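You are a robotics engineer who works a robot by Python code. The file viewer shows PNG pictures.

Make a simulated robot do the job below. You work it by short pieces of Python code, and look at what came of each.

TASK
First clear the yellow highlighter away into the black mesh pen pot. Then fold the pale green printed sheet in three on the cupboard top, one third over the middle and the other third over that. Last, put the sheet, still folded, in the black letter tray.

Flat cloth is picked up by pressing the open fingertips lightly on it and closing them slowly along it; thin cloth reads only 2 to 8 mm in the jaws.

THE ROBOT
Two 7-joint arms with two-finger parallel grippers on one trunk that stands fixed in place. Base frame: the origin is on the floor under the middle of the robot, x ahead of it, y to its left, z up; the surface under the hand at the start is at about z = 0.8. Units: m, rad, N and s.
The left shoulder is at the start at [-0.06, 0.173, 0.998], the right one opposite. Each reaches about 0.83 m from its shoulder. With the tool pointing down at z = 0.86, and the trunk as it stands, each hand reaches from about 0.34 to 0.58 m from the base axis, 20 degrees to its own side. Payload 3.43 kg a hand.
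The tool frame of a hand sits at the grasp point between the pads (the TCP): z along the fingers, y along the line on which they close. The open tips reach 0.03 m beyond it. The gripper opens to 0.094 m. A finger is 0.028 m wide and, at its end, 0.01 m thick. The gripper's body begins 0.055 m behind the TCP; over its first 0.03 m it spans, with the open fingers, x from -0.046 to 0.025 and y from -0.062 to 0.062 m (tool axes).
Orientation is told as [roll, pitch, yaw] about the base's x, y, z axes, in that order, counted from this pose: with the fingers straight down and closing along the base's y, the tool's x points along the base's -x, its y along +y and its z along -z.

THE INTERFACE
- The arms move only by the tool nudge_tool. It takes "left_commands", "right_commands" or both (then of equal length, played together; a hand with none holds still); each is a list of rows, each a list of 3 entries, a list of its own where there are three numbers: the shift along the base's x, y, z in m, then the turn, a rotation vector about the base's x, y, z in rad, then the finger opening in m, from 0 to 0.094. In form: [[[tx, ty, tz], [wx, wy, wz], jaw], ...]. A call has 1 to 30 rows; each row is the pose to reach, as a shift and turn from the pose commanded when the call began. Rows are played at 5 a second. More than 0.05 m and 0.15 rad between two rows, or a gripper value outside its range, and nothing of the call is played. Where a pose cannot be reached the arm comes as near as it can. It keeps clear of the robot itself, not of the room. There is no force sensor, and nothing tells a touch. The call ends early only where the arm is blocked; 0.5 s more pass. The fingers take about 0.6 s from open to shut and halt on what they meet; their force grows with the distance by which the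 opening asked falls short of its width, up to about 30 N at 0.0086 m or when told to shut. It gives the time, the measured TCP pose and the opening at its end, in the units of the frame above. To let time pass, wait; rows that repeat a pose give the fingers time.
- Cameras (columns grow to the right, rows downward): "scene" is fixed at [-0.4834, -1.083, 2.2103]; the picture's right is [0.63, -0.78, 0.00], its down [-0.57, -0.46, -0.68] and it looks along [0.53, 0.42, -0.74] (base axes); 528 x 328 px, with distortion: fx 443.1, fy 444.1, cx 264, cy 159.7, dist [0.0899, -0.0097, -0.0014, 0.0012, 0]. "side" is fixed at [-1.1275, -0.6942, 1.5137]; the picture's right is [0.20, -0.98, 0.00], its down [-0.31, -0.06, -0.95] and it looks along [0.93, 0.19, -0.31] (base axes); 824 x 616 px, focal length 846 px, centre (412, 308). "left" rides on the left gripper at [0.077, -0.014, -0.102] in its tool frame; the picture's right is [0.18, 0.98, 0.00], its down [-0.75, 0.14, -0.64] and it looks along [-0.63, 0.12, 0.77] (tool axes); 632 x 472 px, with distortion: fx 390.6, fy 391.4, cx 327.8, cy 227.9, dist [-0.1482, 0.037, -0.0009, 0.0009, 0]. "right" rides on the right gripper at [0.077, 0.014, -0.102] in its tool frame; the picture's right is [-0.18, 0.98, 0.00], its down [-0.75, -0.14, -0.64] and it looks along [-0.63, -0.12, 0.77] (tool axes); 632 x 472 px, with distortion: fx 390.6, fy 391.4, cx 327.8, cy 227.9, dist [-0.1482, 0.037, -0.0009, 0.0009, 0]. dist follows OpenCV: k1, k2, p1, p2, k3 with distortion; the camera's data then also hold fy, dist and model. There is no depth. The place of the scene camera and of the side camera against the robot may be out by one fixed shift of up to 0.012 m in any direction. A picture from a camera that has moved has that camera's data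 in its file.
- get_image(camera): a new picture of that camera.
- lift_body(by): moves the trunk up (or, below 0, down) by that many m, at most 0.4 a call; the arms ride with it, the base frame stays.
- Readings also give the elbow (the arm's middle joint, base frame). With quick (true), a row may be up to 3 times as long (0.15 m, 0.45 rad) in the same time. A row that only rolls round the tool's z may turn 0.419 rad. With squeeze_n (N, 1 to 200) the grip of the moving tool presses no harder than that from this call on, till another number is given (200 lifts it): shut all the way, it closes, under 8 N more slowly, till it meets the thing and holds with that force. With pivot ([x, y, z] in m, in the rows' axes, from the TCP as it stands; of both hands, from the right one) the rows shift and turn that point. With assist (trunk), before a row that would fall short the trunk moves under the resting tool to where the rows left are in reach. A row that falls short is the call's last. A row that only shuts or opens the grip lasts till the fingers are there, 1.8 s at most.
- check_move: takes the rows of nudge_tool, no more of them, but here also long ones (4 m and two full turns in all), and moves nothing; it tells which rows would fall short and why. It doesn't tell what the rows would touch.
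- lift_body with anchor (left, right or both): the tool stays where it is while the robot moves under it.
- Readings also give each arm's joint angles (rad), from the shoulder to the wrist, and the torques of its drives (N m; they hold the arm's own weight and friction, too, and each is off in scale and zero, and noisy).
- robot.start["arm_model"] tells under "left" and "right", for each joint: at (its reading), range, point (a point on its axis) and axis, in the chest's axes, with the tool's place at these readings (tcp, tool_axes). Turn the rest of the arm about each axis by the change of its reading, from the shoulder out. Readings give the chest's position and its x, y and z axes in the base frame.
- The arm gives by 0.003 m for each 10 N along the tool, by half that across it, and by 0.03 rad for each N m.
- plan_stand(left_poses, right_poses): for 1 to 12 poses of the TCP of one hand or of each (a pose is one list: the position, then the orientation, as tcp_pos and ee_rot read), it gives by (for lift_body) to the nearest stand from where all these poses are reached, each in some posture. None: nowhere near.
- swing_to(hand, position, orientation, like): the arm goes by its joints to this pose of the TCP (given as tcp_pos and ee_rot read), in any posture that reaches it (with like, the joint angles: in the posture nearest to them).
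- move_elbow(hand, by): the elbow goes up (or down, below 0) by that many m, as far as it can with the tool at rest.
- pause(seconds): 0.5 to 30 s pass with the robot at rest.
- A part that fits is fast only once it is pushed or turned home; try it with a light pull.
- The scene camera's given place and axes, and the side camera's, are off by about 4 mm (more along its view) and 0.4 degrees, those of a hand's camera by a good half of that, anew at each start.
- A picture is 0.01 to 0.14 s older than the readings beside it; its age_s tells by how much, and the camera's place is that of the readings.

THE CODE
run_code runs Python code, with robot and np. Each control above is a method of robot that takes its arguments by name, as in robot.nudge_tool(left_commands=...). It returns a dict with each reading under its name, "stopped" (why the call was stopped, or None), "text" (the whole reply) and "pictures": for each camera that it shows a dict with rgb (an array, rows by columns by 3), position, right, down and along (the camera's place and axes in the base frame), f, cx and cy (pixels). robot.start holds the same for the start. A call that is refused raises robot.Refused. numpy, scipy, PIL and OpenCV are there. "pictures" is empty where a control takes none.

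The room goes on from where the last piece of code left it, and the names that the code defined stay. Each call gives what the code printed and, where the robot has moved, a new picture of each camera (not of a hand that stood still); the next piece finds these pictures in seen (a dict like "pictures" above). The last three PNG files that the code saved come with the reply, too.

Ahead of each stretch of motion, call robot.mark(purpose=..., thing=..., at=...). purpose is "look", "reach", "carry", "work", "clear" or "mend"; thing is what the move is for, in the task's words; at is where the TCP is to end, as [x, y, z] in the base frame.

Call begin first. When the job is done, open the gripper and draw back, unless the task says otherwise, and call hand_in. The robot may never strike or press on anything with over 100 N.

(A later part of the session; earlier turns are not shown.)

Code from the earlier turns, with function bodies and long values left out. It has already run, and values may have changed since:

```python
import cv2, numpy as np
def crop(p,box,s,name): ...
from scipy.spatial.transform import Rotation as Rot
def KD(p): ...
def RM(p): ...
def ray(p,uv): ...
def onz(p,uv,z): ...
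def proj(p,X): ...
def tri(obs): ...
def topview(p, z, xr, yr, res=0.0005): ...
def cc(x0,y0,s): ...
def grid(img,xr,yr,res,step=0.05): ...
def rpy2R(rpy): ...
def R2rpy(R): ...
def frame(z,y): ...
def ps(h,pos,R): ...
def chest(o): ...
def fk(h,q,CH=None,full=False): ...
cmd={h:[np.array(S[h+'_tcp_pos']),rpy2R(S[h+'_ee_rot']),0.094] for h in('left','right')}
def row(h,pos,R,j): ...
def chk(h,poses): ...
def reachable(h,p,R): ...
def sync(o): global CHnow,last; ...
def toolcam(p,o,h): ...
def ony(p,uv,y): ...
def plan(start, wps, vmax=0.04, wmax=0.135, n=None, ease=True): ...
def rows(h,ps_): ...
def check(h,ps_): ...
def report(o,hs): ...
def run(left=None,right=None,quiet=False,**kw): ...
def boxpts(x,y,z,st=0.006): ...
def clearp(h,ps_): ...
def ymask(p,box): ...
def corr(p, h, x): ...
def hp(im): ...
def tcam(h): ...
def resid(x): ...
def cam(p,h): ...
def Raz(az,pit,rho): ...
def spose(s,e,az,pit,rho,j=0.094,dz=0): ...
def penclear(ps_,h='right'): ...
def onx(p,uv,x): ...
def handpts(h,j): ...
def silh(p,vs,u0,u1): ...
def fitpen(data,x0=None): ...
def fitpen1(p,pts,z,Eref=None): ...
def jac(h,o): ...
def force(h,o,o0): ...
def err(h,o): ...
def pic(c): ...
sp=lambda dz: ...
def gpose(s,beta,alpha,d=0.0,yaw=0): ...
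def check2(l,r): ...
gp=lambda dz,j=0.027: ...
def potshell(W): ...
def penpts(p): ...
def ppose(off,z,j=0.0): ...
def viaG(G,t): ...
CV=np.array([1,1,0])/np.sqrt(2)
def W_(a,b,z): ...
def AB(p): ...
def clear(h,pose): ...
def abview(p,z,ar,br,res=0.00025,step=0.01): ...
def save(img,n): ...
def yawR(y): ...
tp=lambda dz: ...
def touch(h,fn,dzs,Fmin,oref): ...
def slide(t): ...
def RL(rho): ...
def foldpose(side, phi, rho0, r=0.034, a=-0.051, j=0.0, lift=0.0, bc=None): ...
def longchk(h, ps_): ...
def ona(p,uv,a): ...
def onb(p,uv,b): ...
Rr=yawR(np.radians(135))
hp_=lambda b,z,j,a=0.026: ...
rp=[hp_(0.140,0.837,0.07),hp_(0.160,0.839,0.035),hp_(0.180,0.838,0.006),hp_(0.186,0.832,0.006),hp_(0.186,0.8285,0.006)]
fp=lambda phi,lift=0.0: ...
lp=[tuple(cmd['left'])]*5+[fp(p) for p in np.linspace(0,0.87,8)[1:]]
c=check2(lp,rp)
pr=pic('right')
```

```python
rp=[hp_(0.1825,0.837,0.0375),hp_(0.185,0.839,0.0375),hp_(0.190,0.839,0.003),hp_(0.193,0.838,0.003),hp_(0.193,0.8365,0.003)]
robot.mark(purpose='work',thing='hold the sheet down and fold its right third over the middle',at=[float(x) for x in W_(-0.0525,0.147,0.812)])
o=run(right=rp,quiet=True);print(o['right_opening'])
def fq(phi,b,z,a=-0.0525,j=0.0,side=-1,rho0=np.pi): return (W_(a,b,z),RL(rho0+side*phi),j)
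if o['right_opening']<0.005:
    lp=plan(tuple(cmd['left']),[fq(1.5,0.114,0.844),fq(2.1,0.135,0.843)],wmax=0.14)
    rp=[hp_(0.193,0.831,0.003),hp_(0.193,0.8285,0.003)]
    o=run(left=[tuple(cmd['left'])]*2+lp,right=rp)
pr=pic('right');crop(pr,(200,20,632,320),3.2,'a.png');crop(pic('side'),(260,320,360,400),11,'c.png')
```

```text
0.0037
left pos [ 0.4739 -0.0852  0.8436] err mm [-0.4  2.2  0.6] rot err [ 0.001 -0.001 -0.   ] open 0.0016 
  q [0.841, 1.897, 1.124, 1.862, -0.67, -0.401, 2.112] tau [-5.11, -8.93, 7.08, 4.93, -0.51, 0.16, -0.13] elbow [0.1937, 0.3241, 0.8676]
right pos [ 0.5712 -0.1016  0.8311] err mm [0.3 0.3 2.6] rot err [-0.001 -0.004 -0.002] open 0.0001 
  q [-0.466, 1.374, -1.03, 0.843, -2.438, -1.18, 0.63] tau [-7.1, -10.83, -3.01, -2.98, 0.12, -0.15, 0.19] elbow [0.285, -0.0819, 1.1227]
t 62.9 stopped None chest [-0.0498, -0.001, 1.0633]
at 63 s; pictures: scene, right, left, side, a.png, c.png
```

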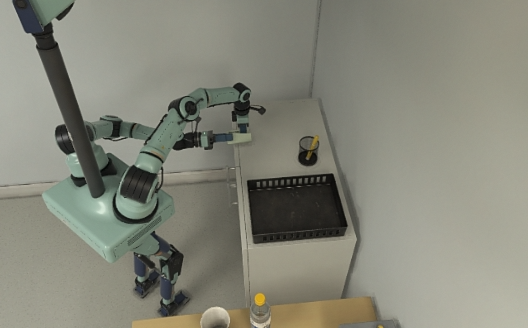

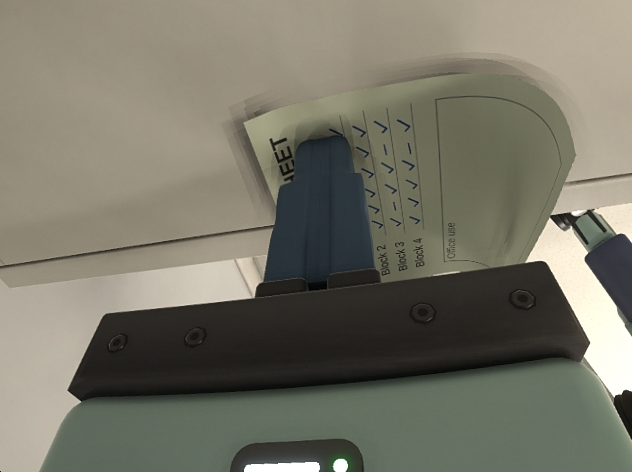

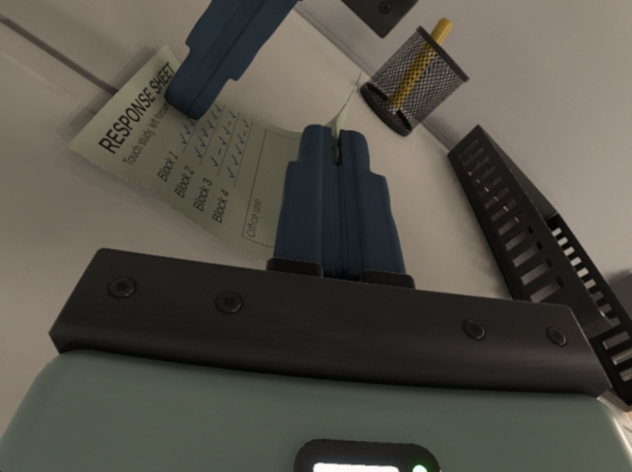

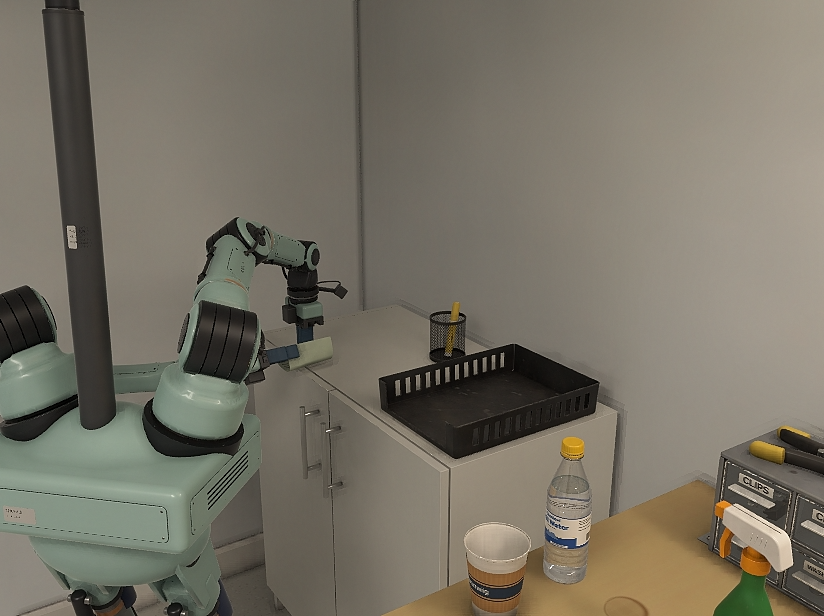

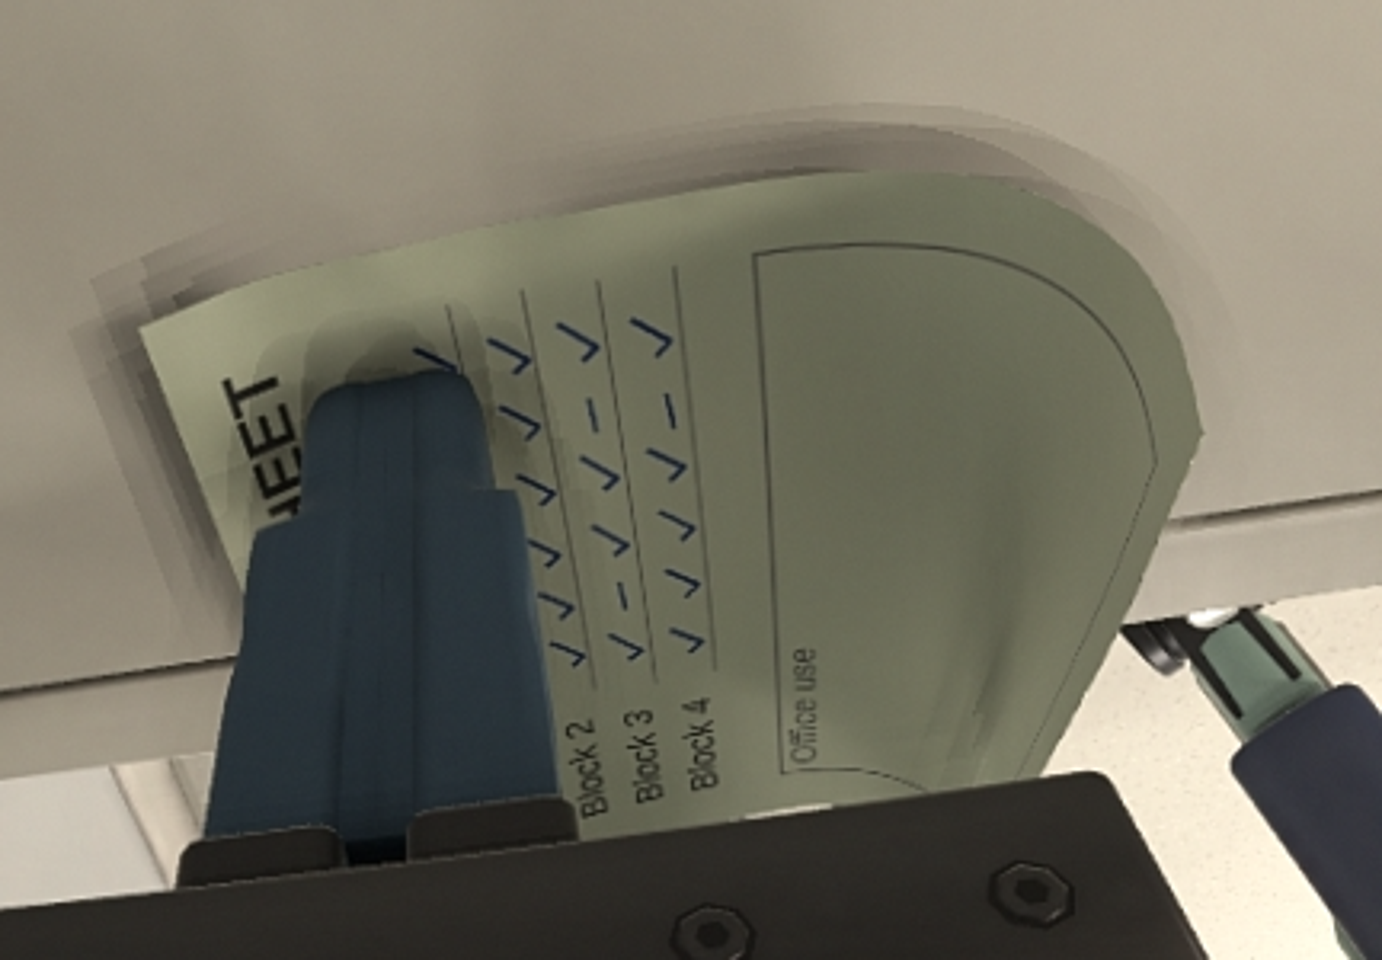

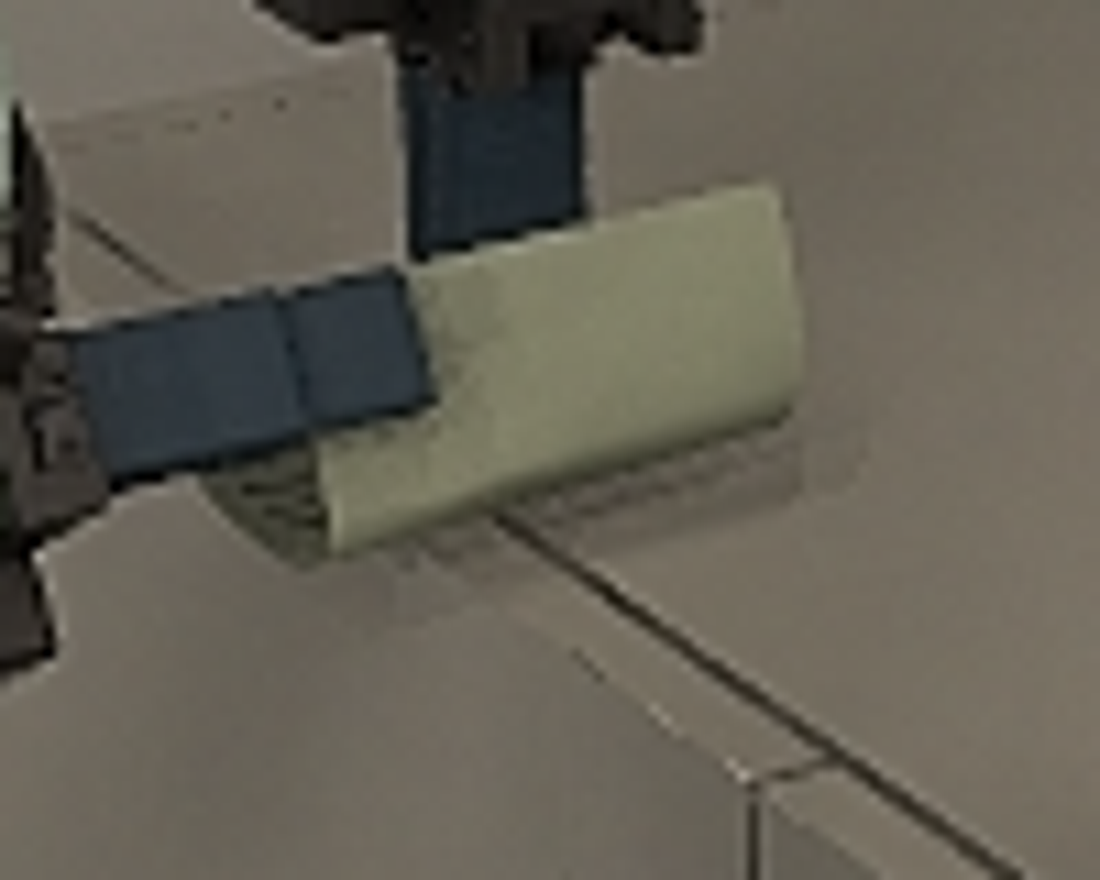

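```python
save(abview(pr,0.8005,(-0.06,0.09),(0.04,0.24),0.0002),'a.png')
pl=pic('left');save(abview(pl,0.8005,(-0.06,0.09),(0.04,0.24),0.0002),'b.png')
```

```text
at 63 s; pictures: a.png, b.png
```

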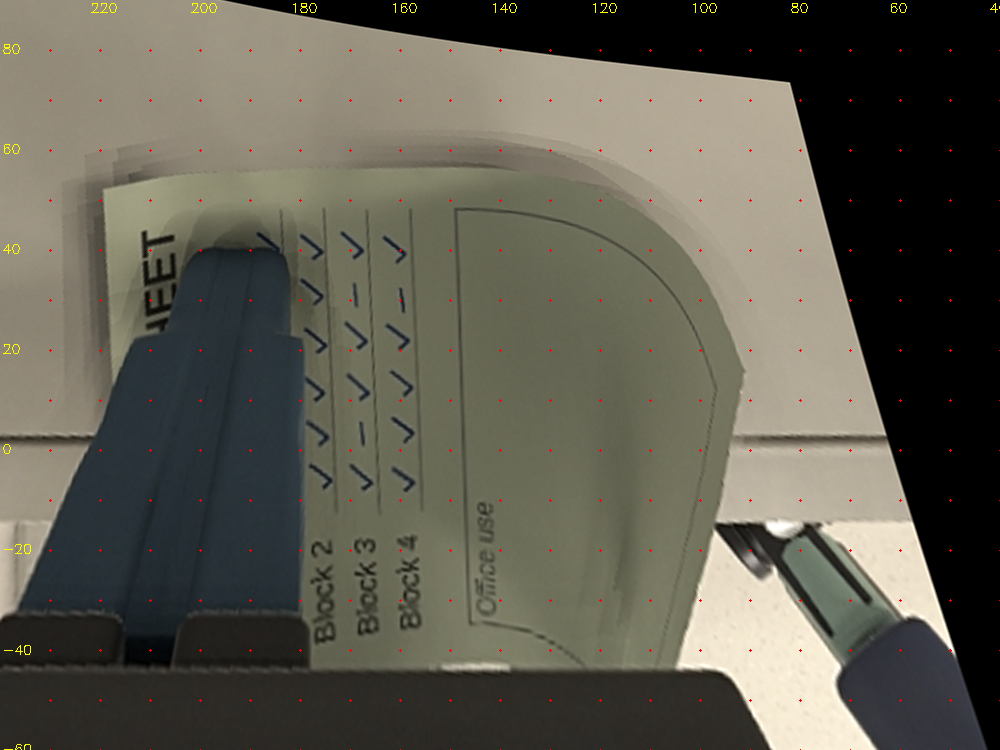

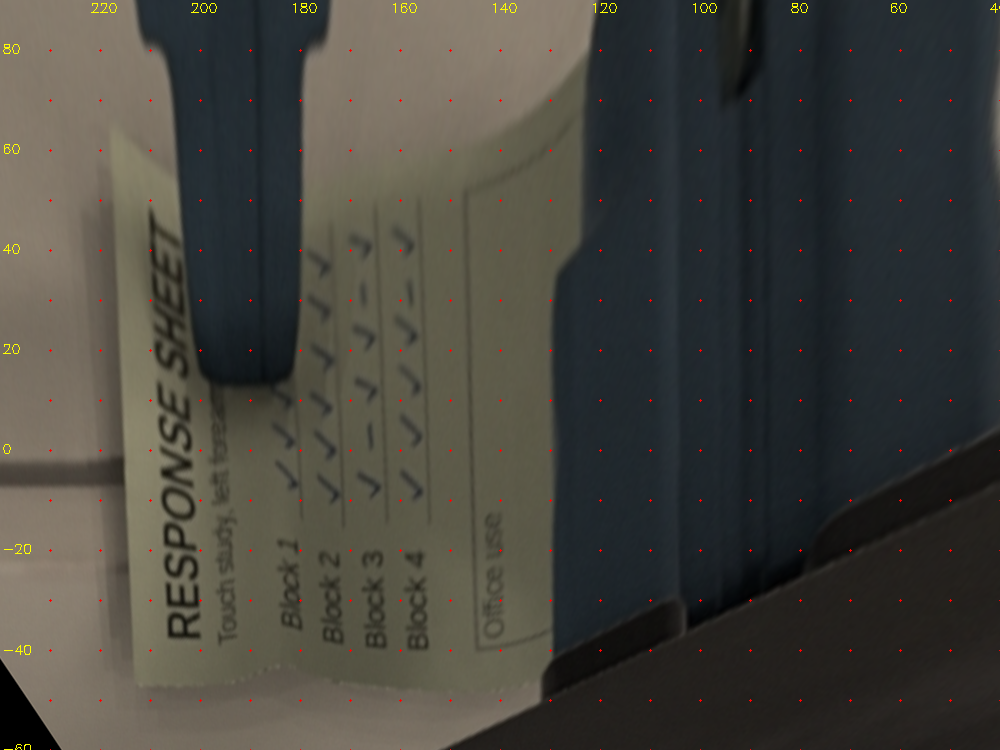

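```python
def lpose(rho,b,z,a=-0.0225,pit=0.0,yaw=0.0,j=0.0):
    # fingertips' middle at (a,b,z)
    R=Rot.from_rotvec([0,0,yaw]).as_matrix()@Rot.from_rotvec(pit*CV).as_matrix()@RL(rho)
    return (W_(a,b,z)-0.03*R[:,2],R,j)
print(lpose(0,0,0,pit=0.12)[1][:,2])
end=lpose(0.0,0.1495,0.8108,pit=0.12,yaw=0.035)
lp=plan(tuple(cmd['left']),[lpose(0.45,0.150,0.831,pit=0.07,yaw=0.02),end],vmax=0.01,wmax=0.14)
c=check('left',lp);print(len(lp),c,clearp('left',lp))
if c.startswith('every'):
    o=run(left=lp)
    pr=pic('right');crop(pr,(200,20,632,320),3.2,'a.png');crop(pic('side'),(260,320,360,400),11,'c.png')
    save(abview(pr,0.8005,(-0.06,0.09),(0.04,0.24),0.0002),'b.png')
```

```text
[ 0.702  -0.702  -0.1197]
10 every row is in reach {'potf': 0.2911, 'trayf': 0.2599, 'topf': 0.0053, 'hdlf': 0.0873, 'potb': 0.361, 'trayb': 0.2436, 'topb': 0.0891, 'hdlb': 0.0706}
left pos [ 0.4844 -0.0768  0.8148] err mm [0.4 1.3 0.4] rot err [ 0.001 -0.     0.   ] open 0.0016 
  q [0.908, 2.046, 1.237, 1.838, -0.131, -0.382, 2.494] tau [-5.01, -8.08, 6.27, 5.79, -0.41, 0.86, -0.16] elbow [0.1667, 0.3081, 0.8312]
t 66.0 stopped None chest [-0.0498, -0.001, 1.0633]
at 66 s; pictures: scene, right, left, side, a.png, c.png, b.png
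```

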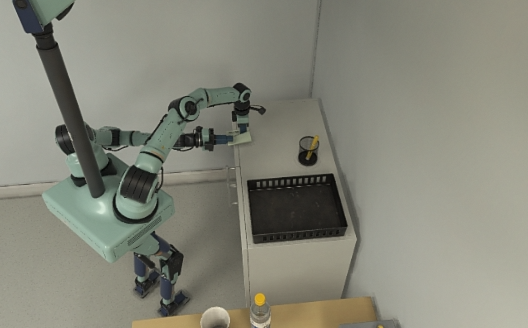

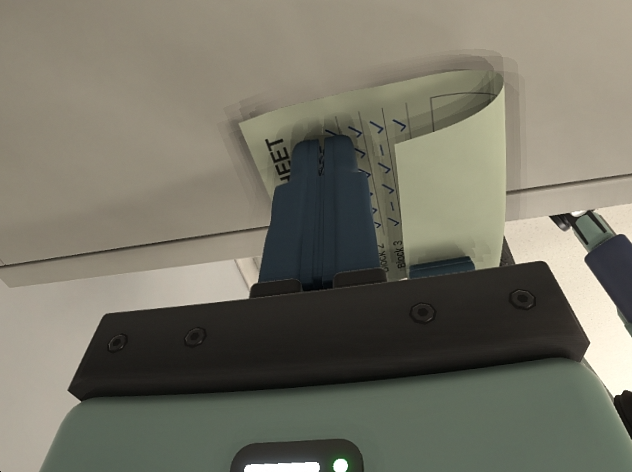

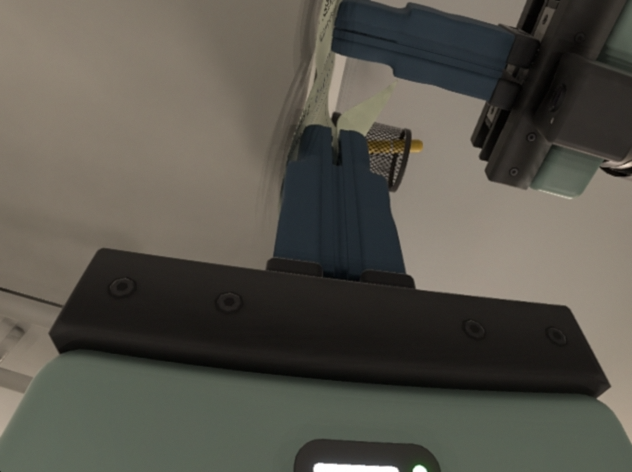

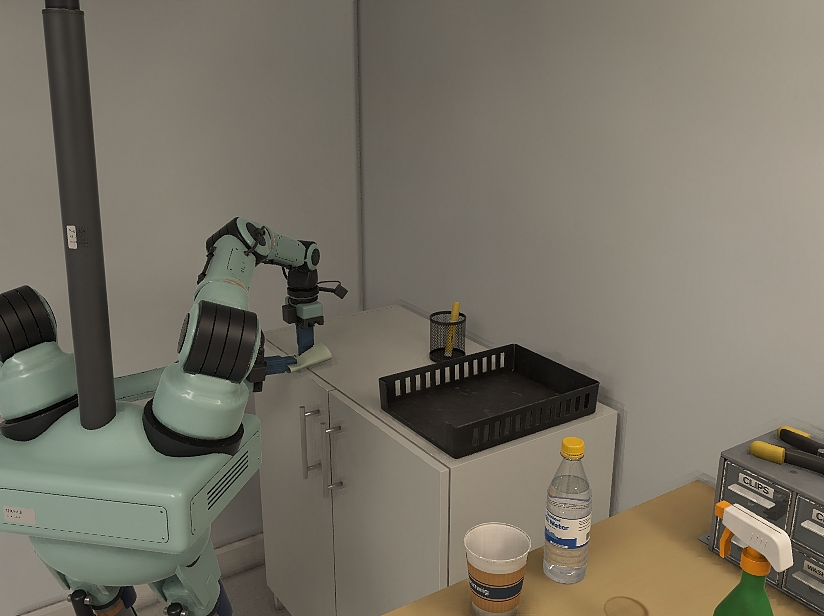

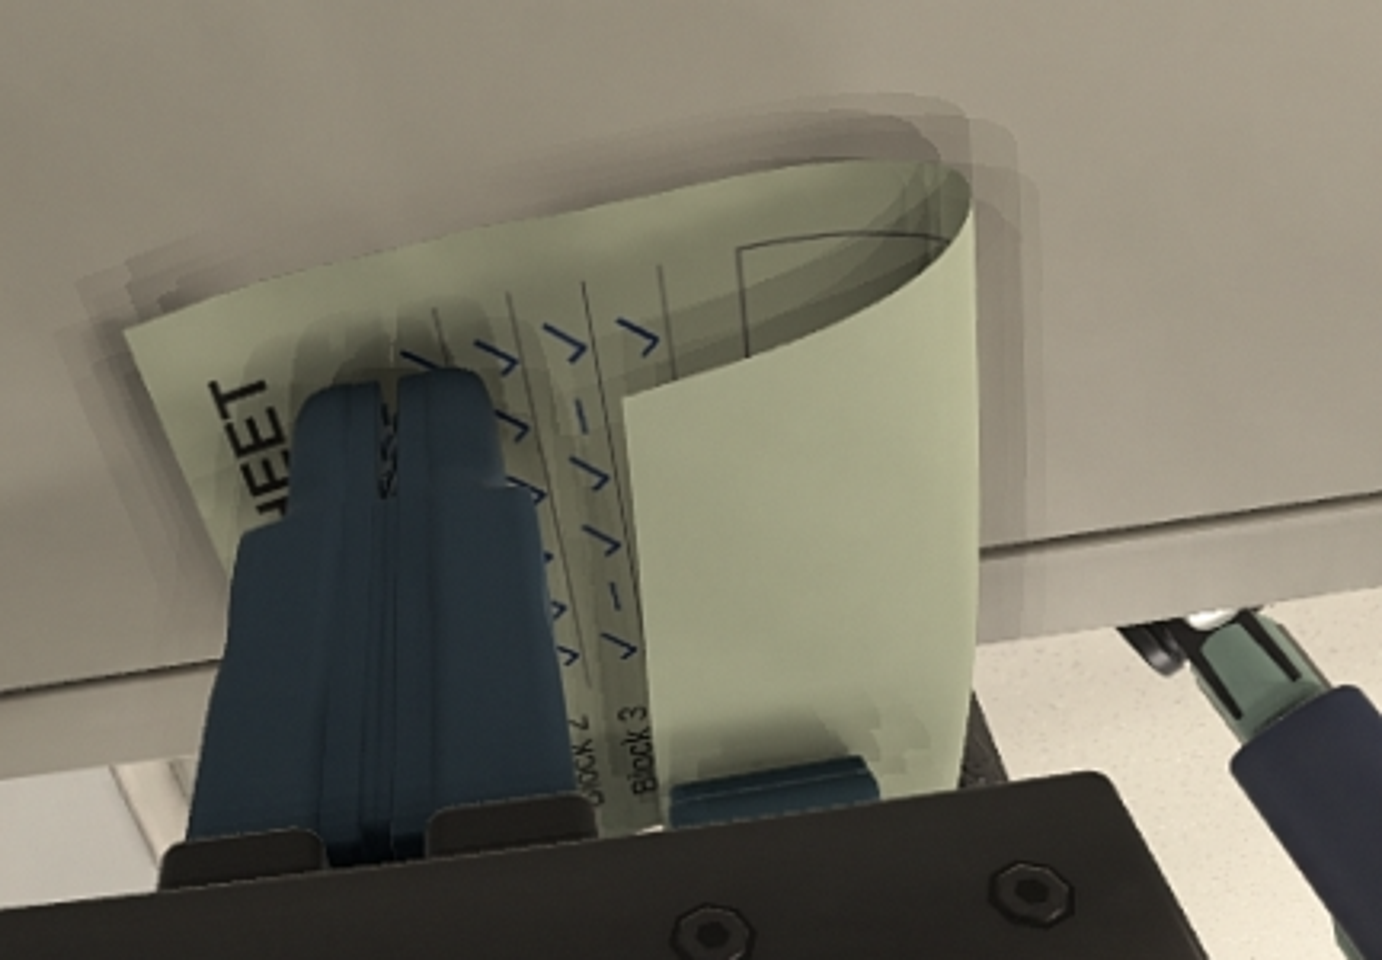

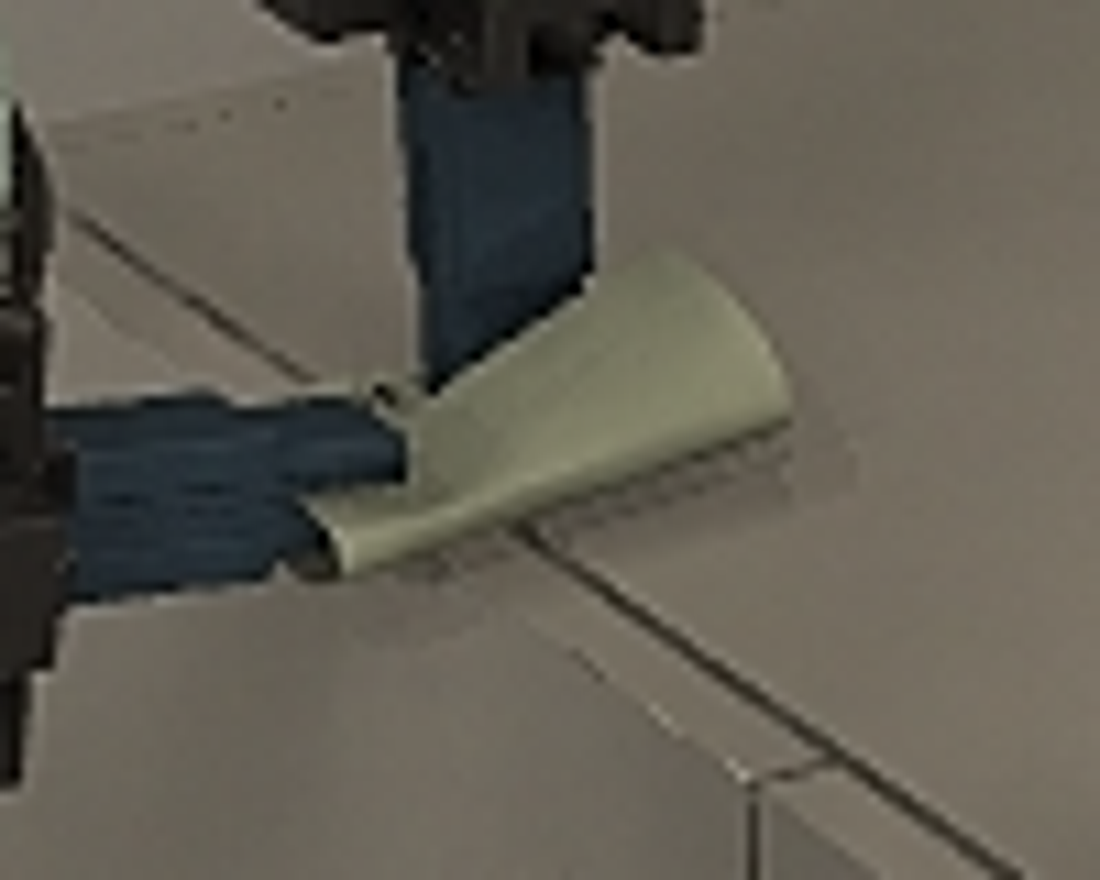

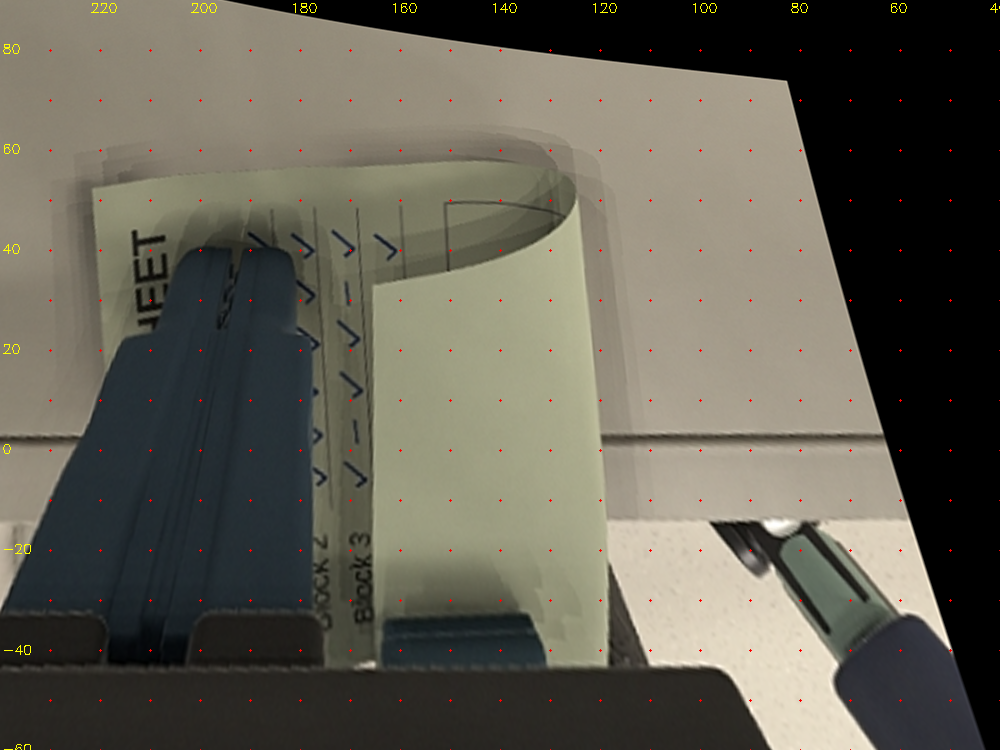

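```python
def rpose(a,b,z,yaw=0.0,j=0.0): return (W_(a,b,z+0.03),Rot.from_rotvec([0.002,0.003,0]).as_matrix()@yawR(np.radians(135)+yaw),j)
rp=plan(tuple(cmd['right']),[rpose(0.024,0.192,0.825,0,0.0),rpose(0.018,0.168,0.842,0.03),rpose(0.013,0.128,0.832,0.055)],vmax=0.018)
robot.mark(purpose='work',thing='crease the first fold',at=[float(x) for x in rpose(0.013,0.126,0.802)[0]])
print(len(rp),check('right',rp))
o=run(right=rp);oref=o
pr=pic('right');crop(pr,(100,20,532,320),3.2,'a.png');crop(pic('side'),(260,320,360,400),11,'c.png')
save(abview(pr,0.8005,(-0.06,0.09),(0.04,0.24),0.0002),'b.png')
```

```text
8 every row is in reach
right pos [ 0.5151 -0.1394  0.8638] err mm [-0.6 -0.7  1.8] rot err [ 0.002 -0.001 -0.004] open 0.0001 
  q [-0.62, 1.168, -1.054, 1.302, -2.45, -1.03, 0.384] tau [-8.25, -11.34, -4.62, -3.66, 0.24, -0.09, 0.04] elbow [0.2539, -0.0692, 1.1965]
t 68.0 stopped None chest [-0.0496, -0.0011, 1.0633]
at 68 s; pictures: scene, right, side, a.png, c.png, b.png
```

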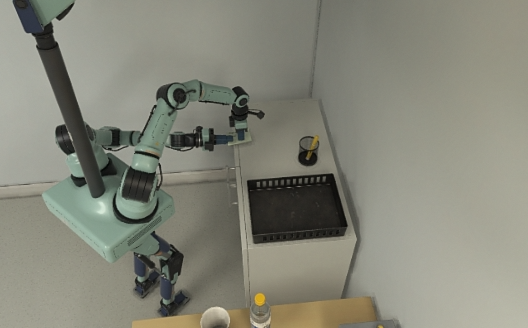

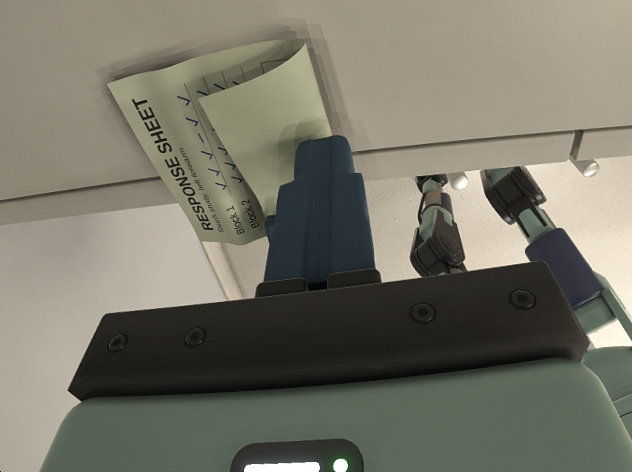

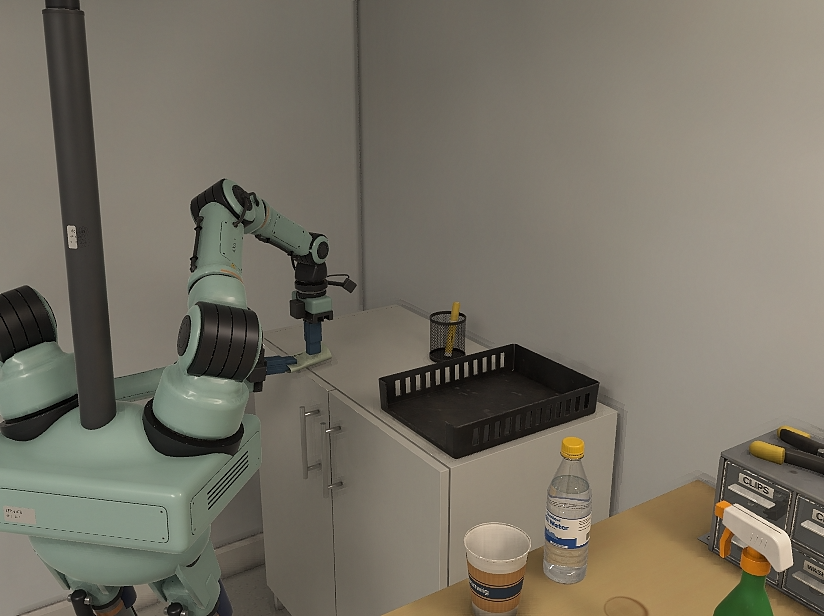

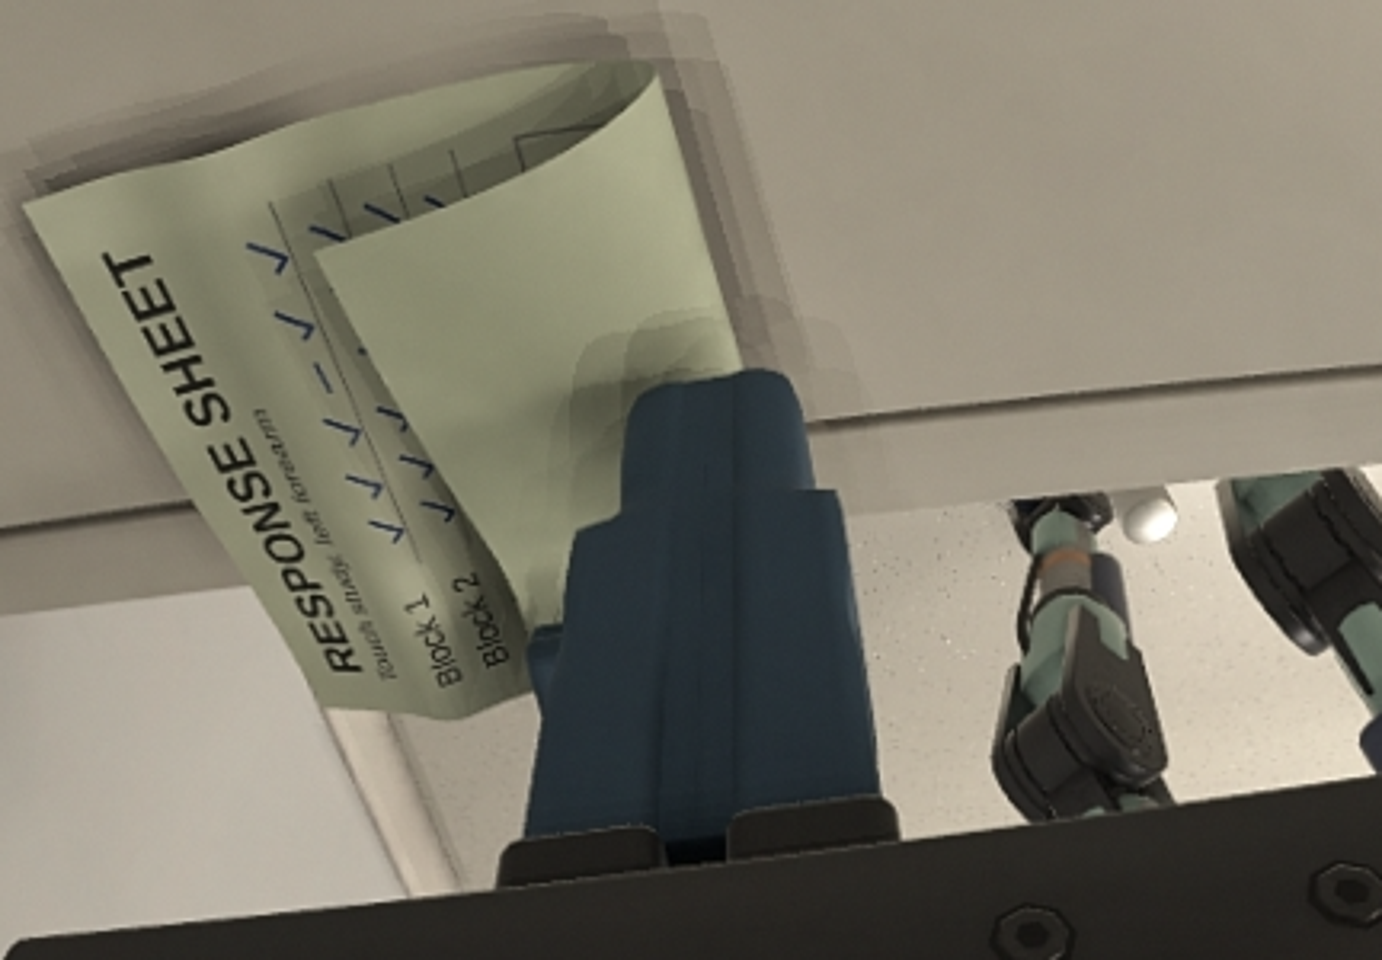

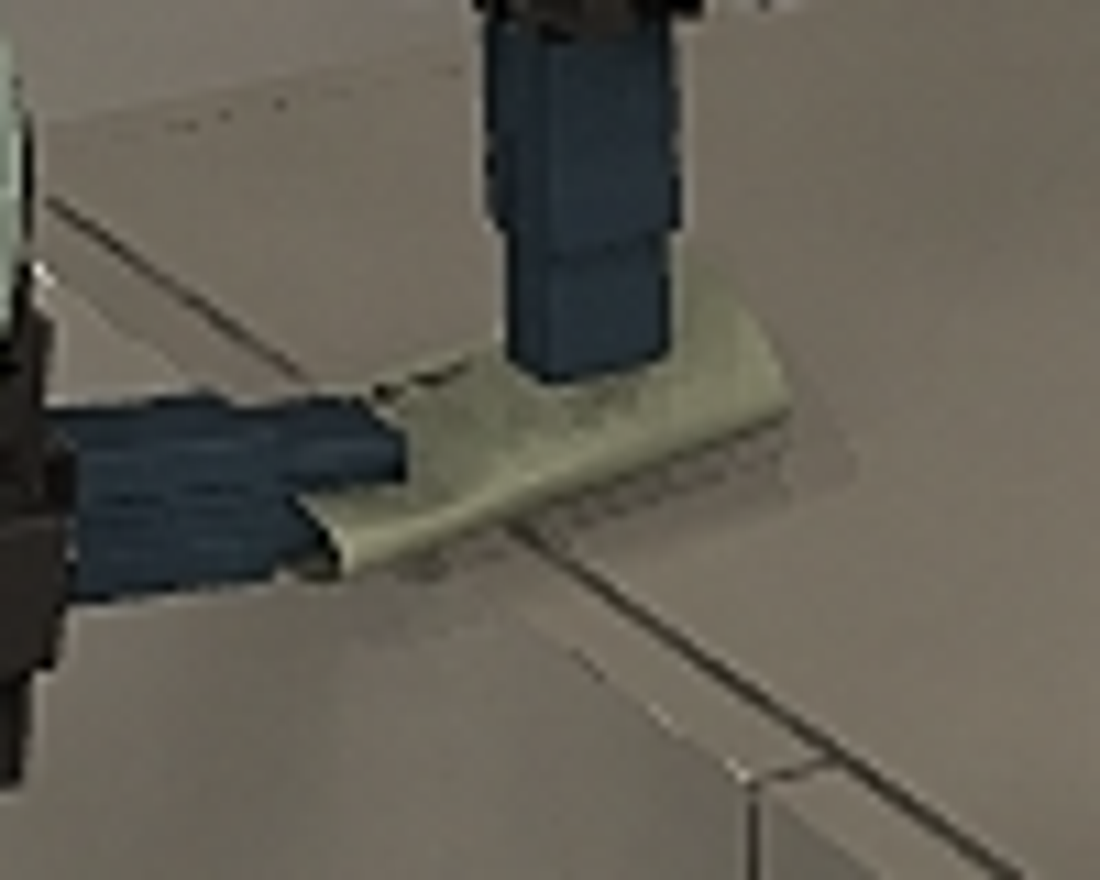

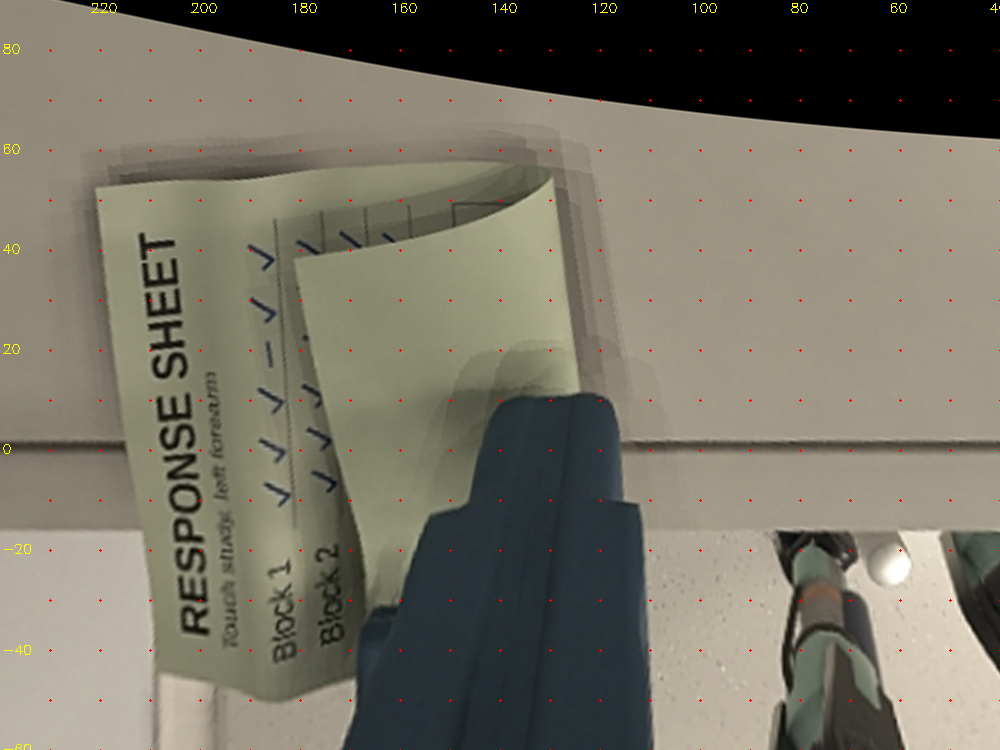

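```python
pz=lambda z:rpose(0.015,0.1245,z,0.055)
o=run(right=[pz(0.824),pz(0.816),pz(0.809),pz(0.803),pz(0.799),pz(0.797)]);print(force('right',o,oref))
pr=pic('right');crop(pr,(100,20,532,320),3.2,'a.png');crop(pic('side'),(260,320,360,400),11,'c.png')
save(abview(pr,0.8015,(-0.06,0.09),(0.04,0.24),0.0002),'b.png')
```

```text
right pos [ 0.5151 -0.1413  0.8299] err mm [0.5 1.3 2.9] rot err [ 0.002 -0.001 -0.002] open 0.0001 
  q [-0.581, 1.215, -1.025, 1.302, -2.421, -0.976, 0.361] tau [-5.79, -9.44, -3.2, -2.55, 0.37, 0.32, 0.09] elbow [0.2602, -0.0707, 1.1812]
t 69.3 stopped None chest [-0.0498, -0.0011, 1.0634]
[-1.4122  1.101   6.5952]
at 69 s; pictures: scene, right, side, a.png, c.png, b.png
```

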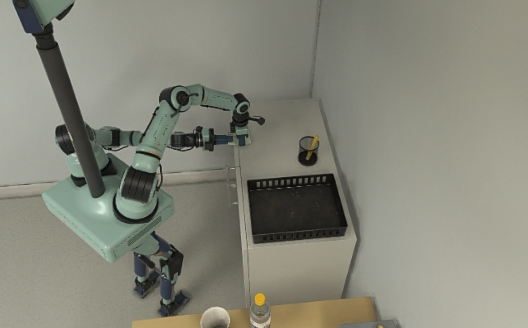

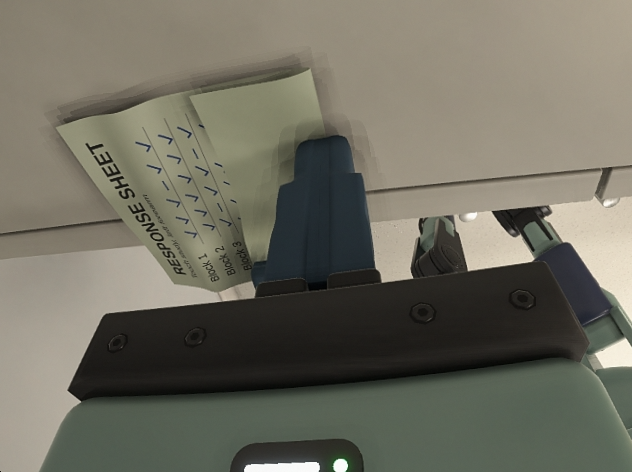

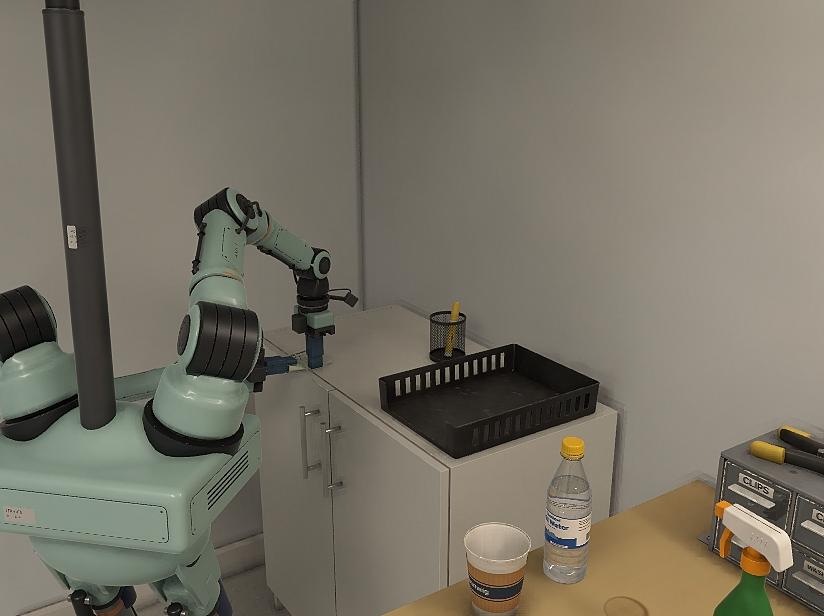

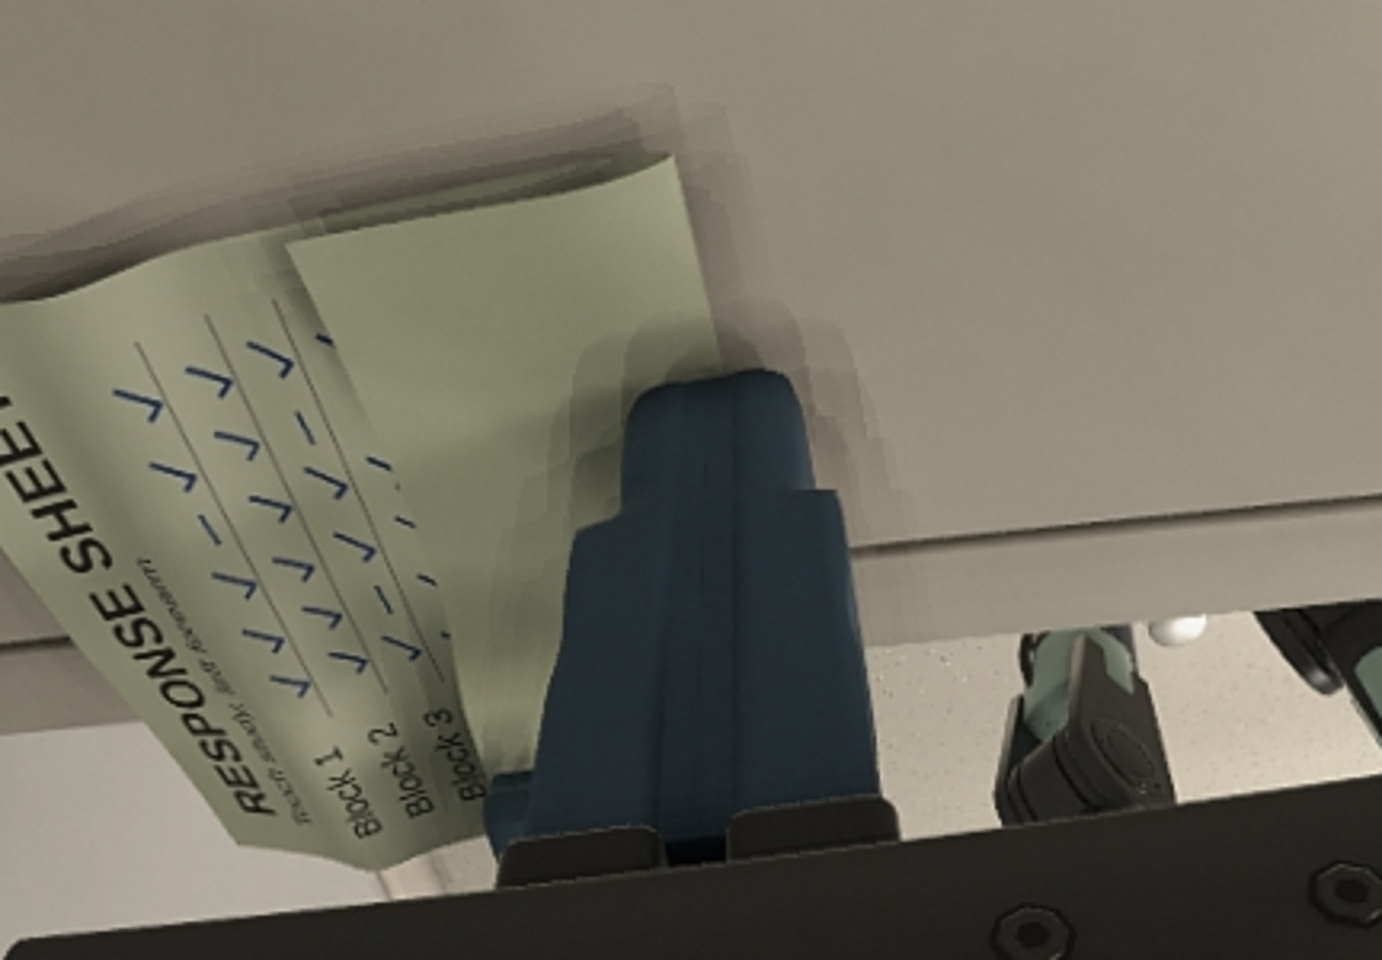

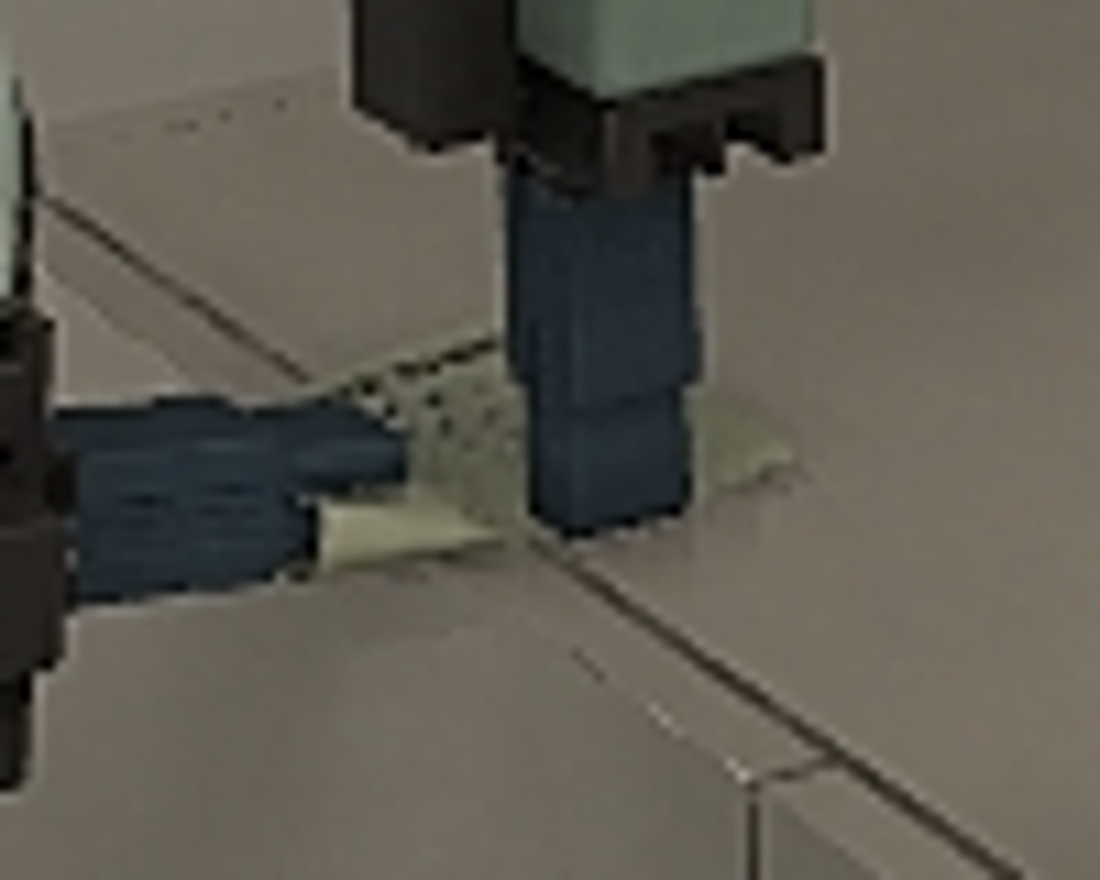

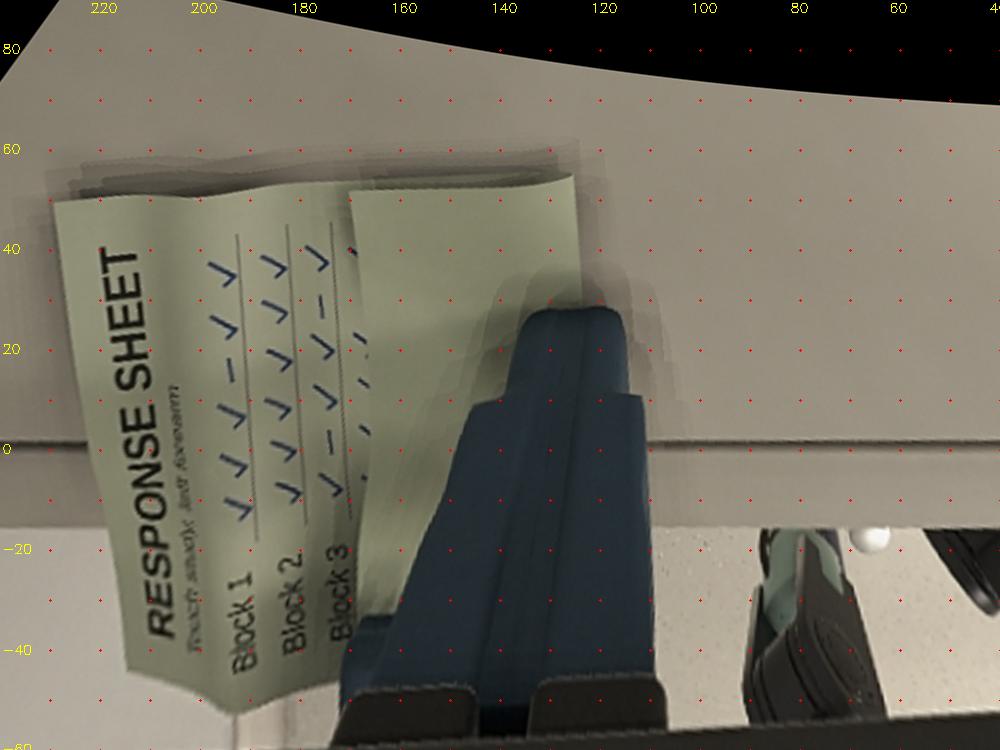

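```python
pz2=lambda z:rpose(0.042,0.1285,z,0.045)
rp=[pz(0.804),rpose(0.021,0.1255,0.813,0.05),rpose(0.037,0.128,0.815,0.045),pz2(0.810),pz2(0.802),pz2(0.797),pz2(0.794)]
o=run(right=rp);print(force('right',o,oref))
lo=lambda a,b,z,j,pit=0.12:lpose(0.0,b,z,a=a,pit=pit,yaw=0.035,j=j)
lp=[lo(-0.0225,0.1495,0.812,0.008),lo(-0.024,0.1495,0.8135,0.010),lo(-0.038,0.1495,0.814,0.010),lo(-0.056,0.148,0.813,0.010,0.09),lo(-0.062,0.138,0.808,0.03,0.04),lo(-0.062,0.130,0.805,0.04,0.0)]
robot.mark(purpose='work',thing='let go of the flap and pinch the front end of the first crease',at=[float(x) for x in lo(-0.0225,0.13,0.801,0,0)[0]])
o=run(left=lp)
pr=pic('right');crop(pr,(50,20,482,320),3.2,'a.png');crop(pic('side'),(260,320,360,400),11,'c.png')
save(abview(pr,0.8015,(-0.06,0.09),(0.04,0.24),0.0002),'b.png')
```

```text
right pos [ 0.5365 -0.1594  0.8322] err mm [-0.1 -0.6  8.2] rot err [ 0.002 -0.002  0.008] open 0.0001 
  q [-0.499, 1.25, -1.031, 1.161, -2.426, -1.04, 0.374] tau [-5.17, -8.17, -2.1, -2.15, 0.41, 0.43, 0.13] elbow [0.273, -0.0889, 1.1631]
t 70.9 stopped None chest [-0.0503, -0.001, 1.0634]
[-2.1068  0.7014  9.6364]
left pos [ 0.443  -0.0633  0.805 ] err mm [0.9 0.5 0. ] rot err [-0.     0.001  0.005] open 0.0395 
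  q [1.045, 2.063, 1.1, 1.909, -0.707, -0.325, 2.976] tau [-4.58, -5.62, 5.95, 5.83, -0.48, 0.46, -0.12] elbow [0.1318, 0.3236, 0.8194]
t 73.5 stopped None chest [-0.0498, 0.0007, 1.0617]
at 74 s; pictures: scene, right, left, side, a.png, c.png, b.png
```

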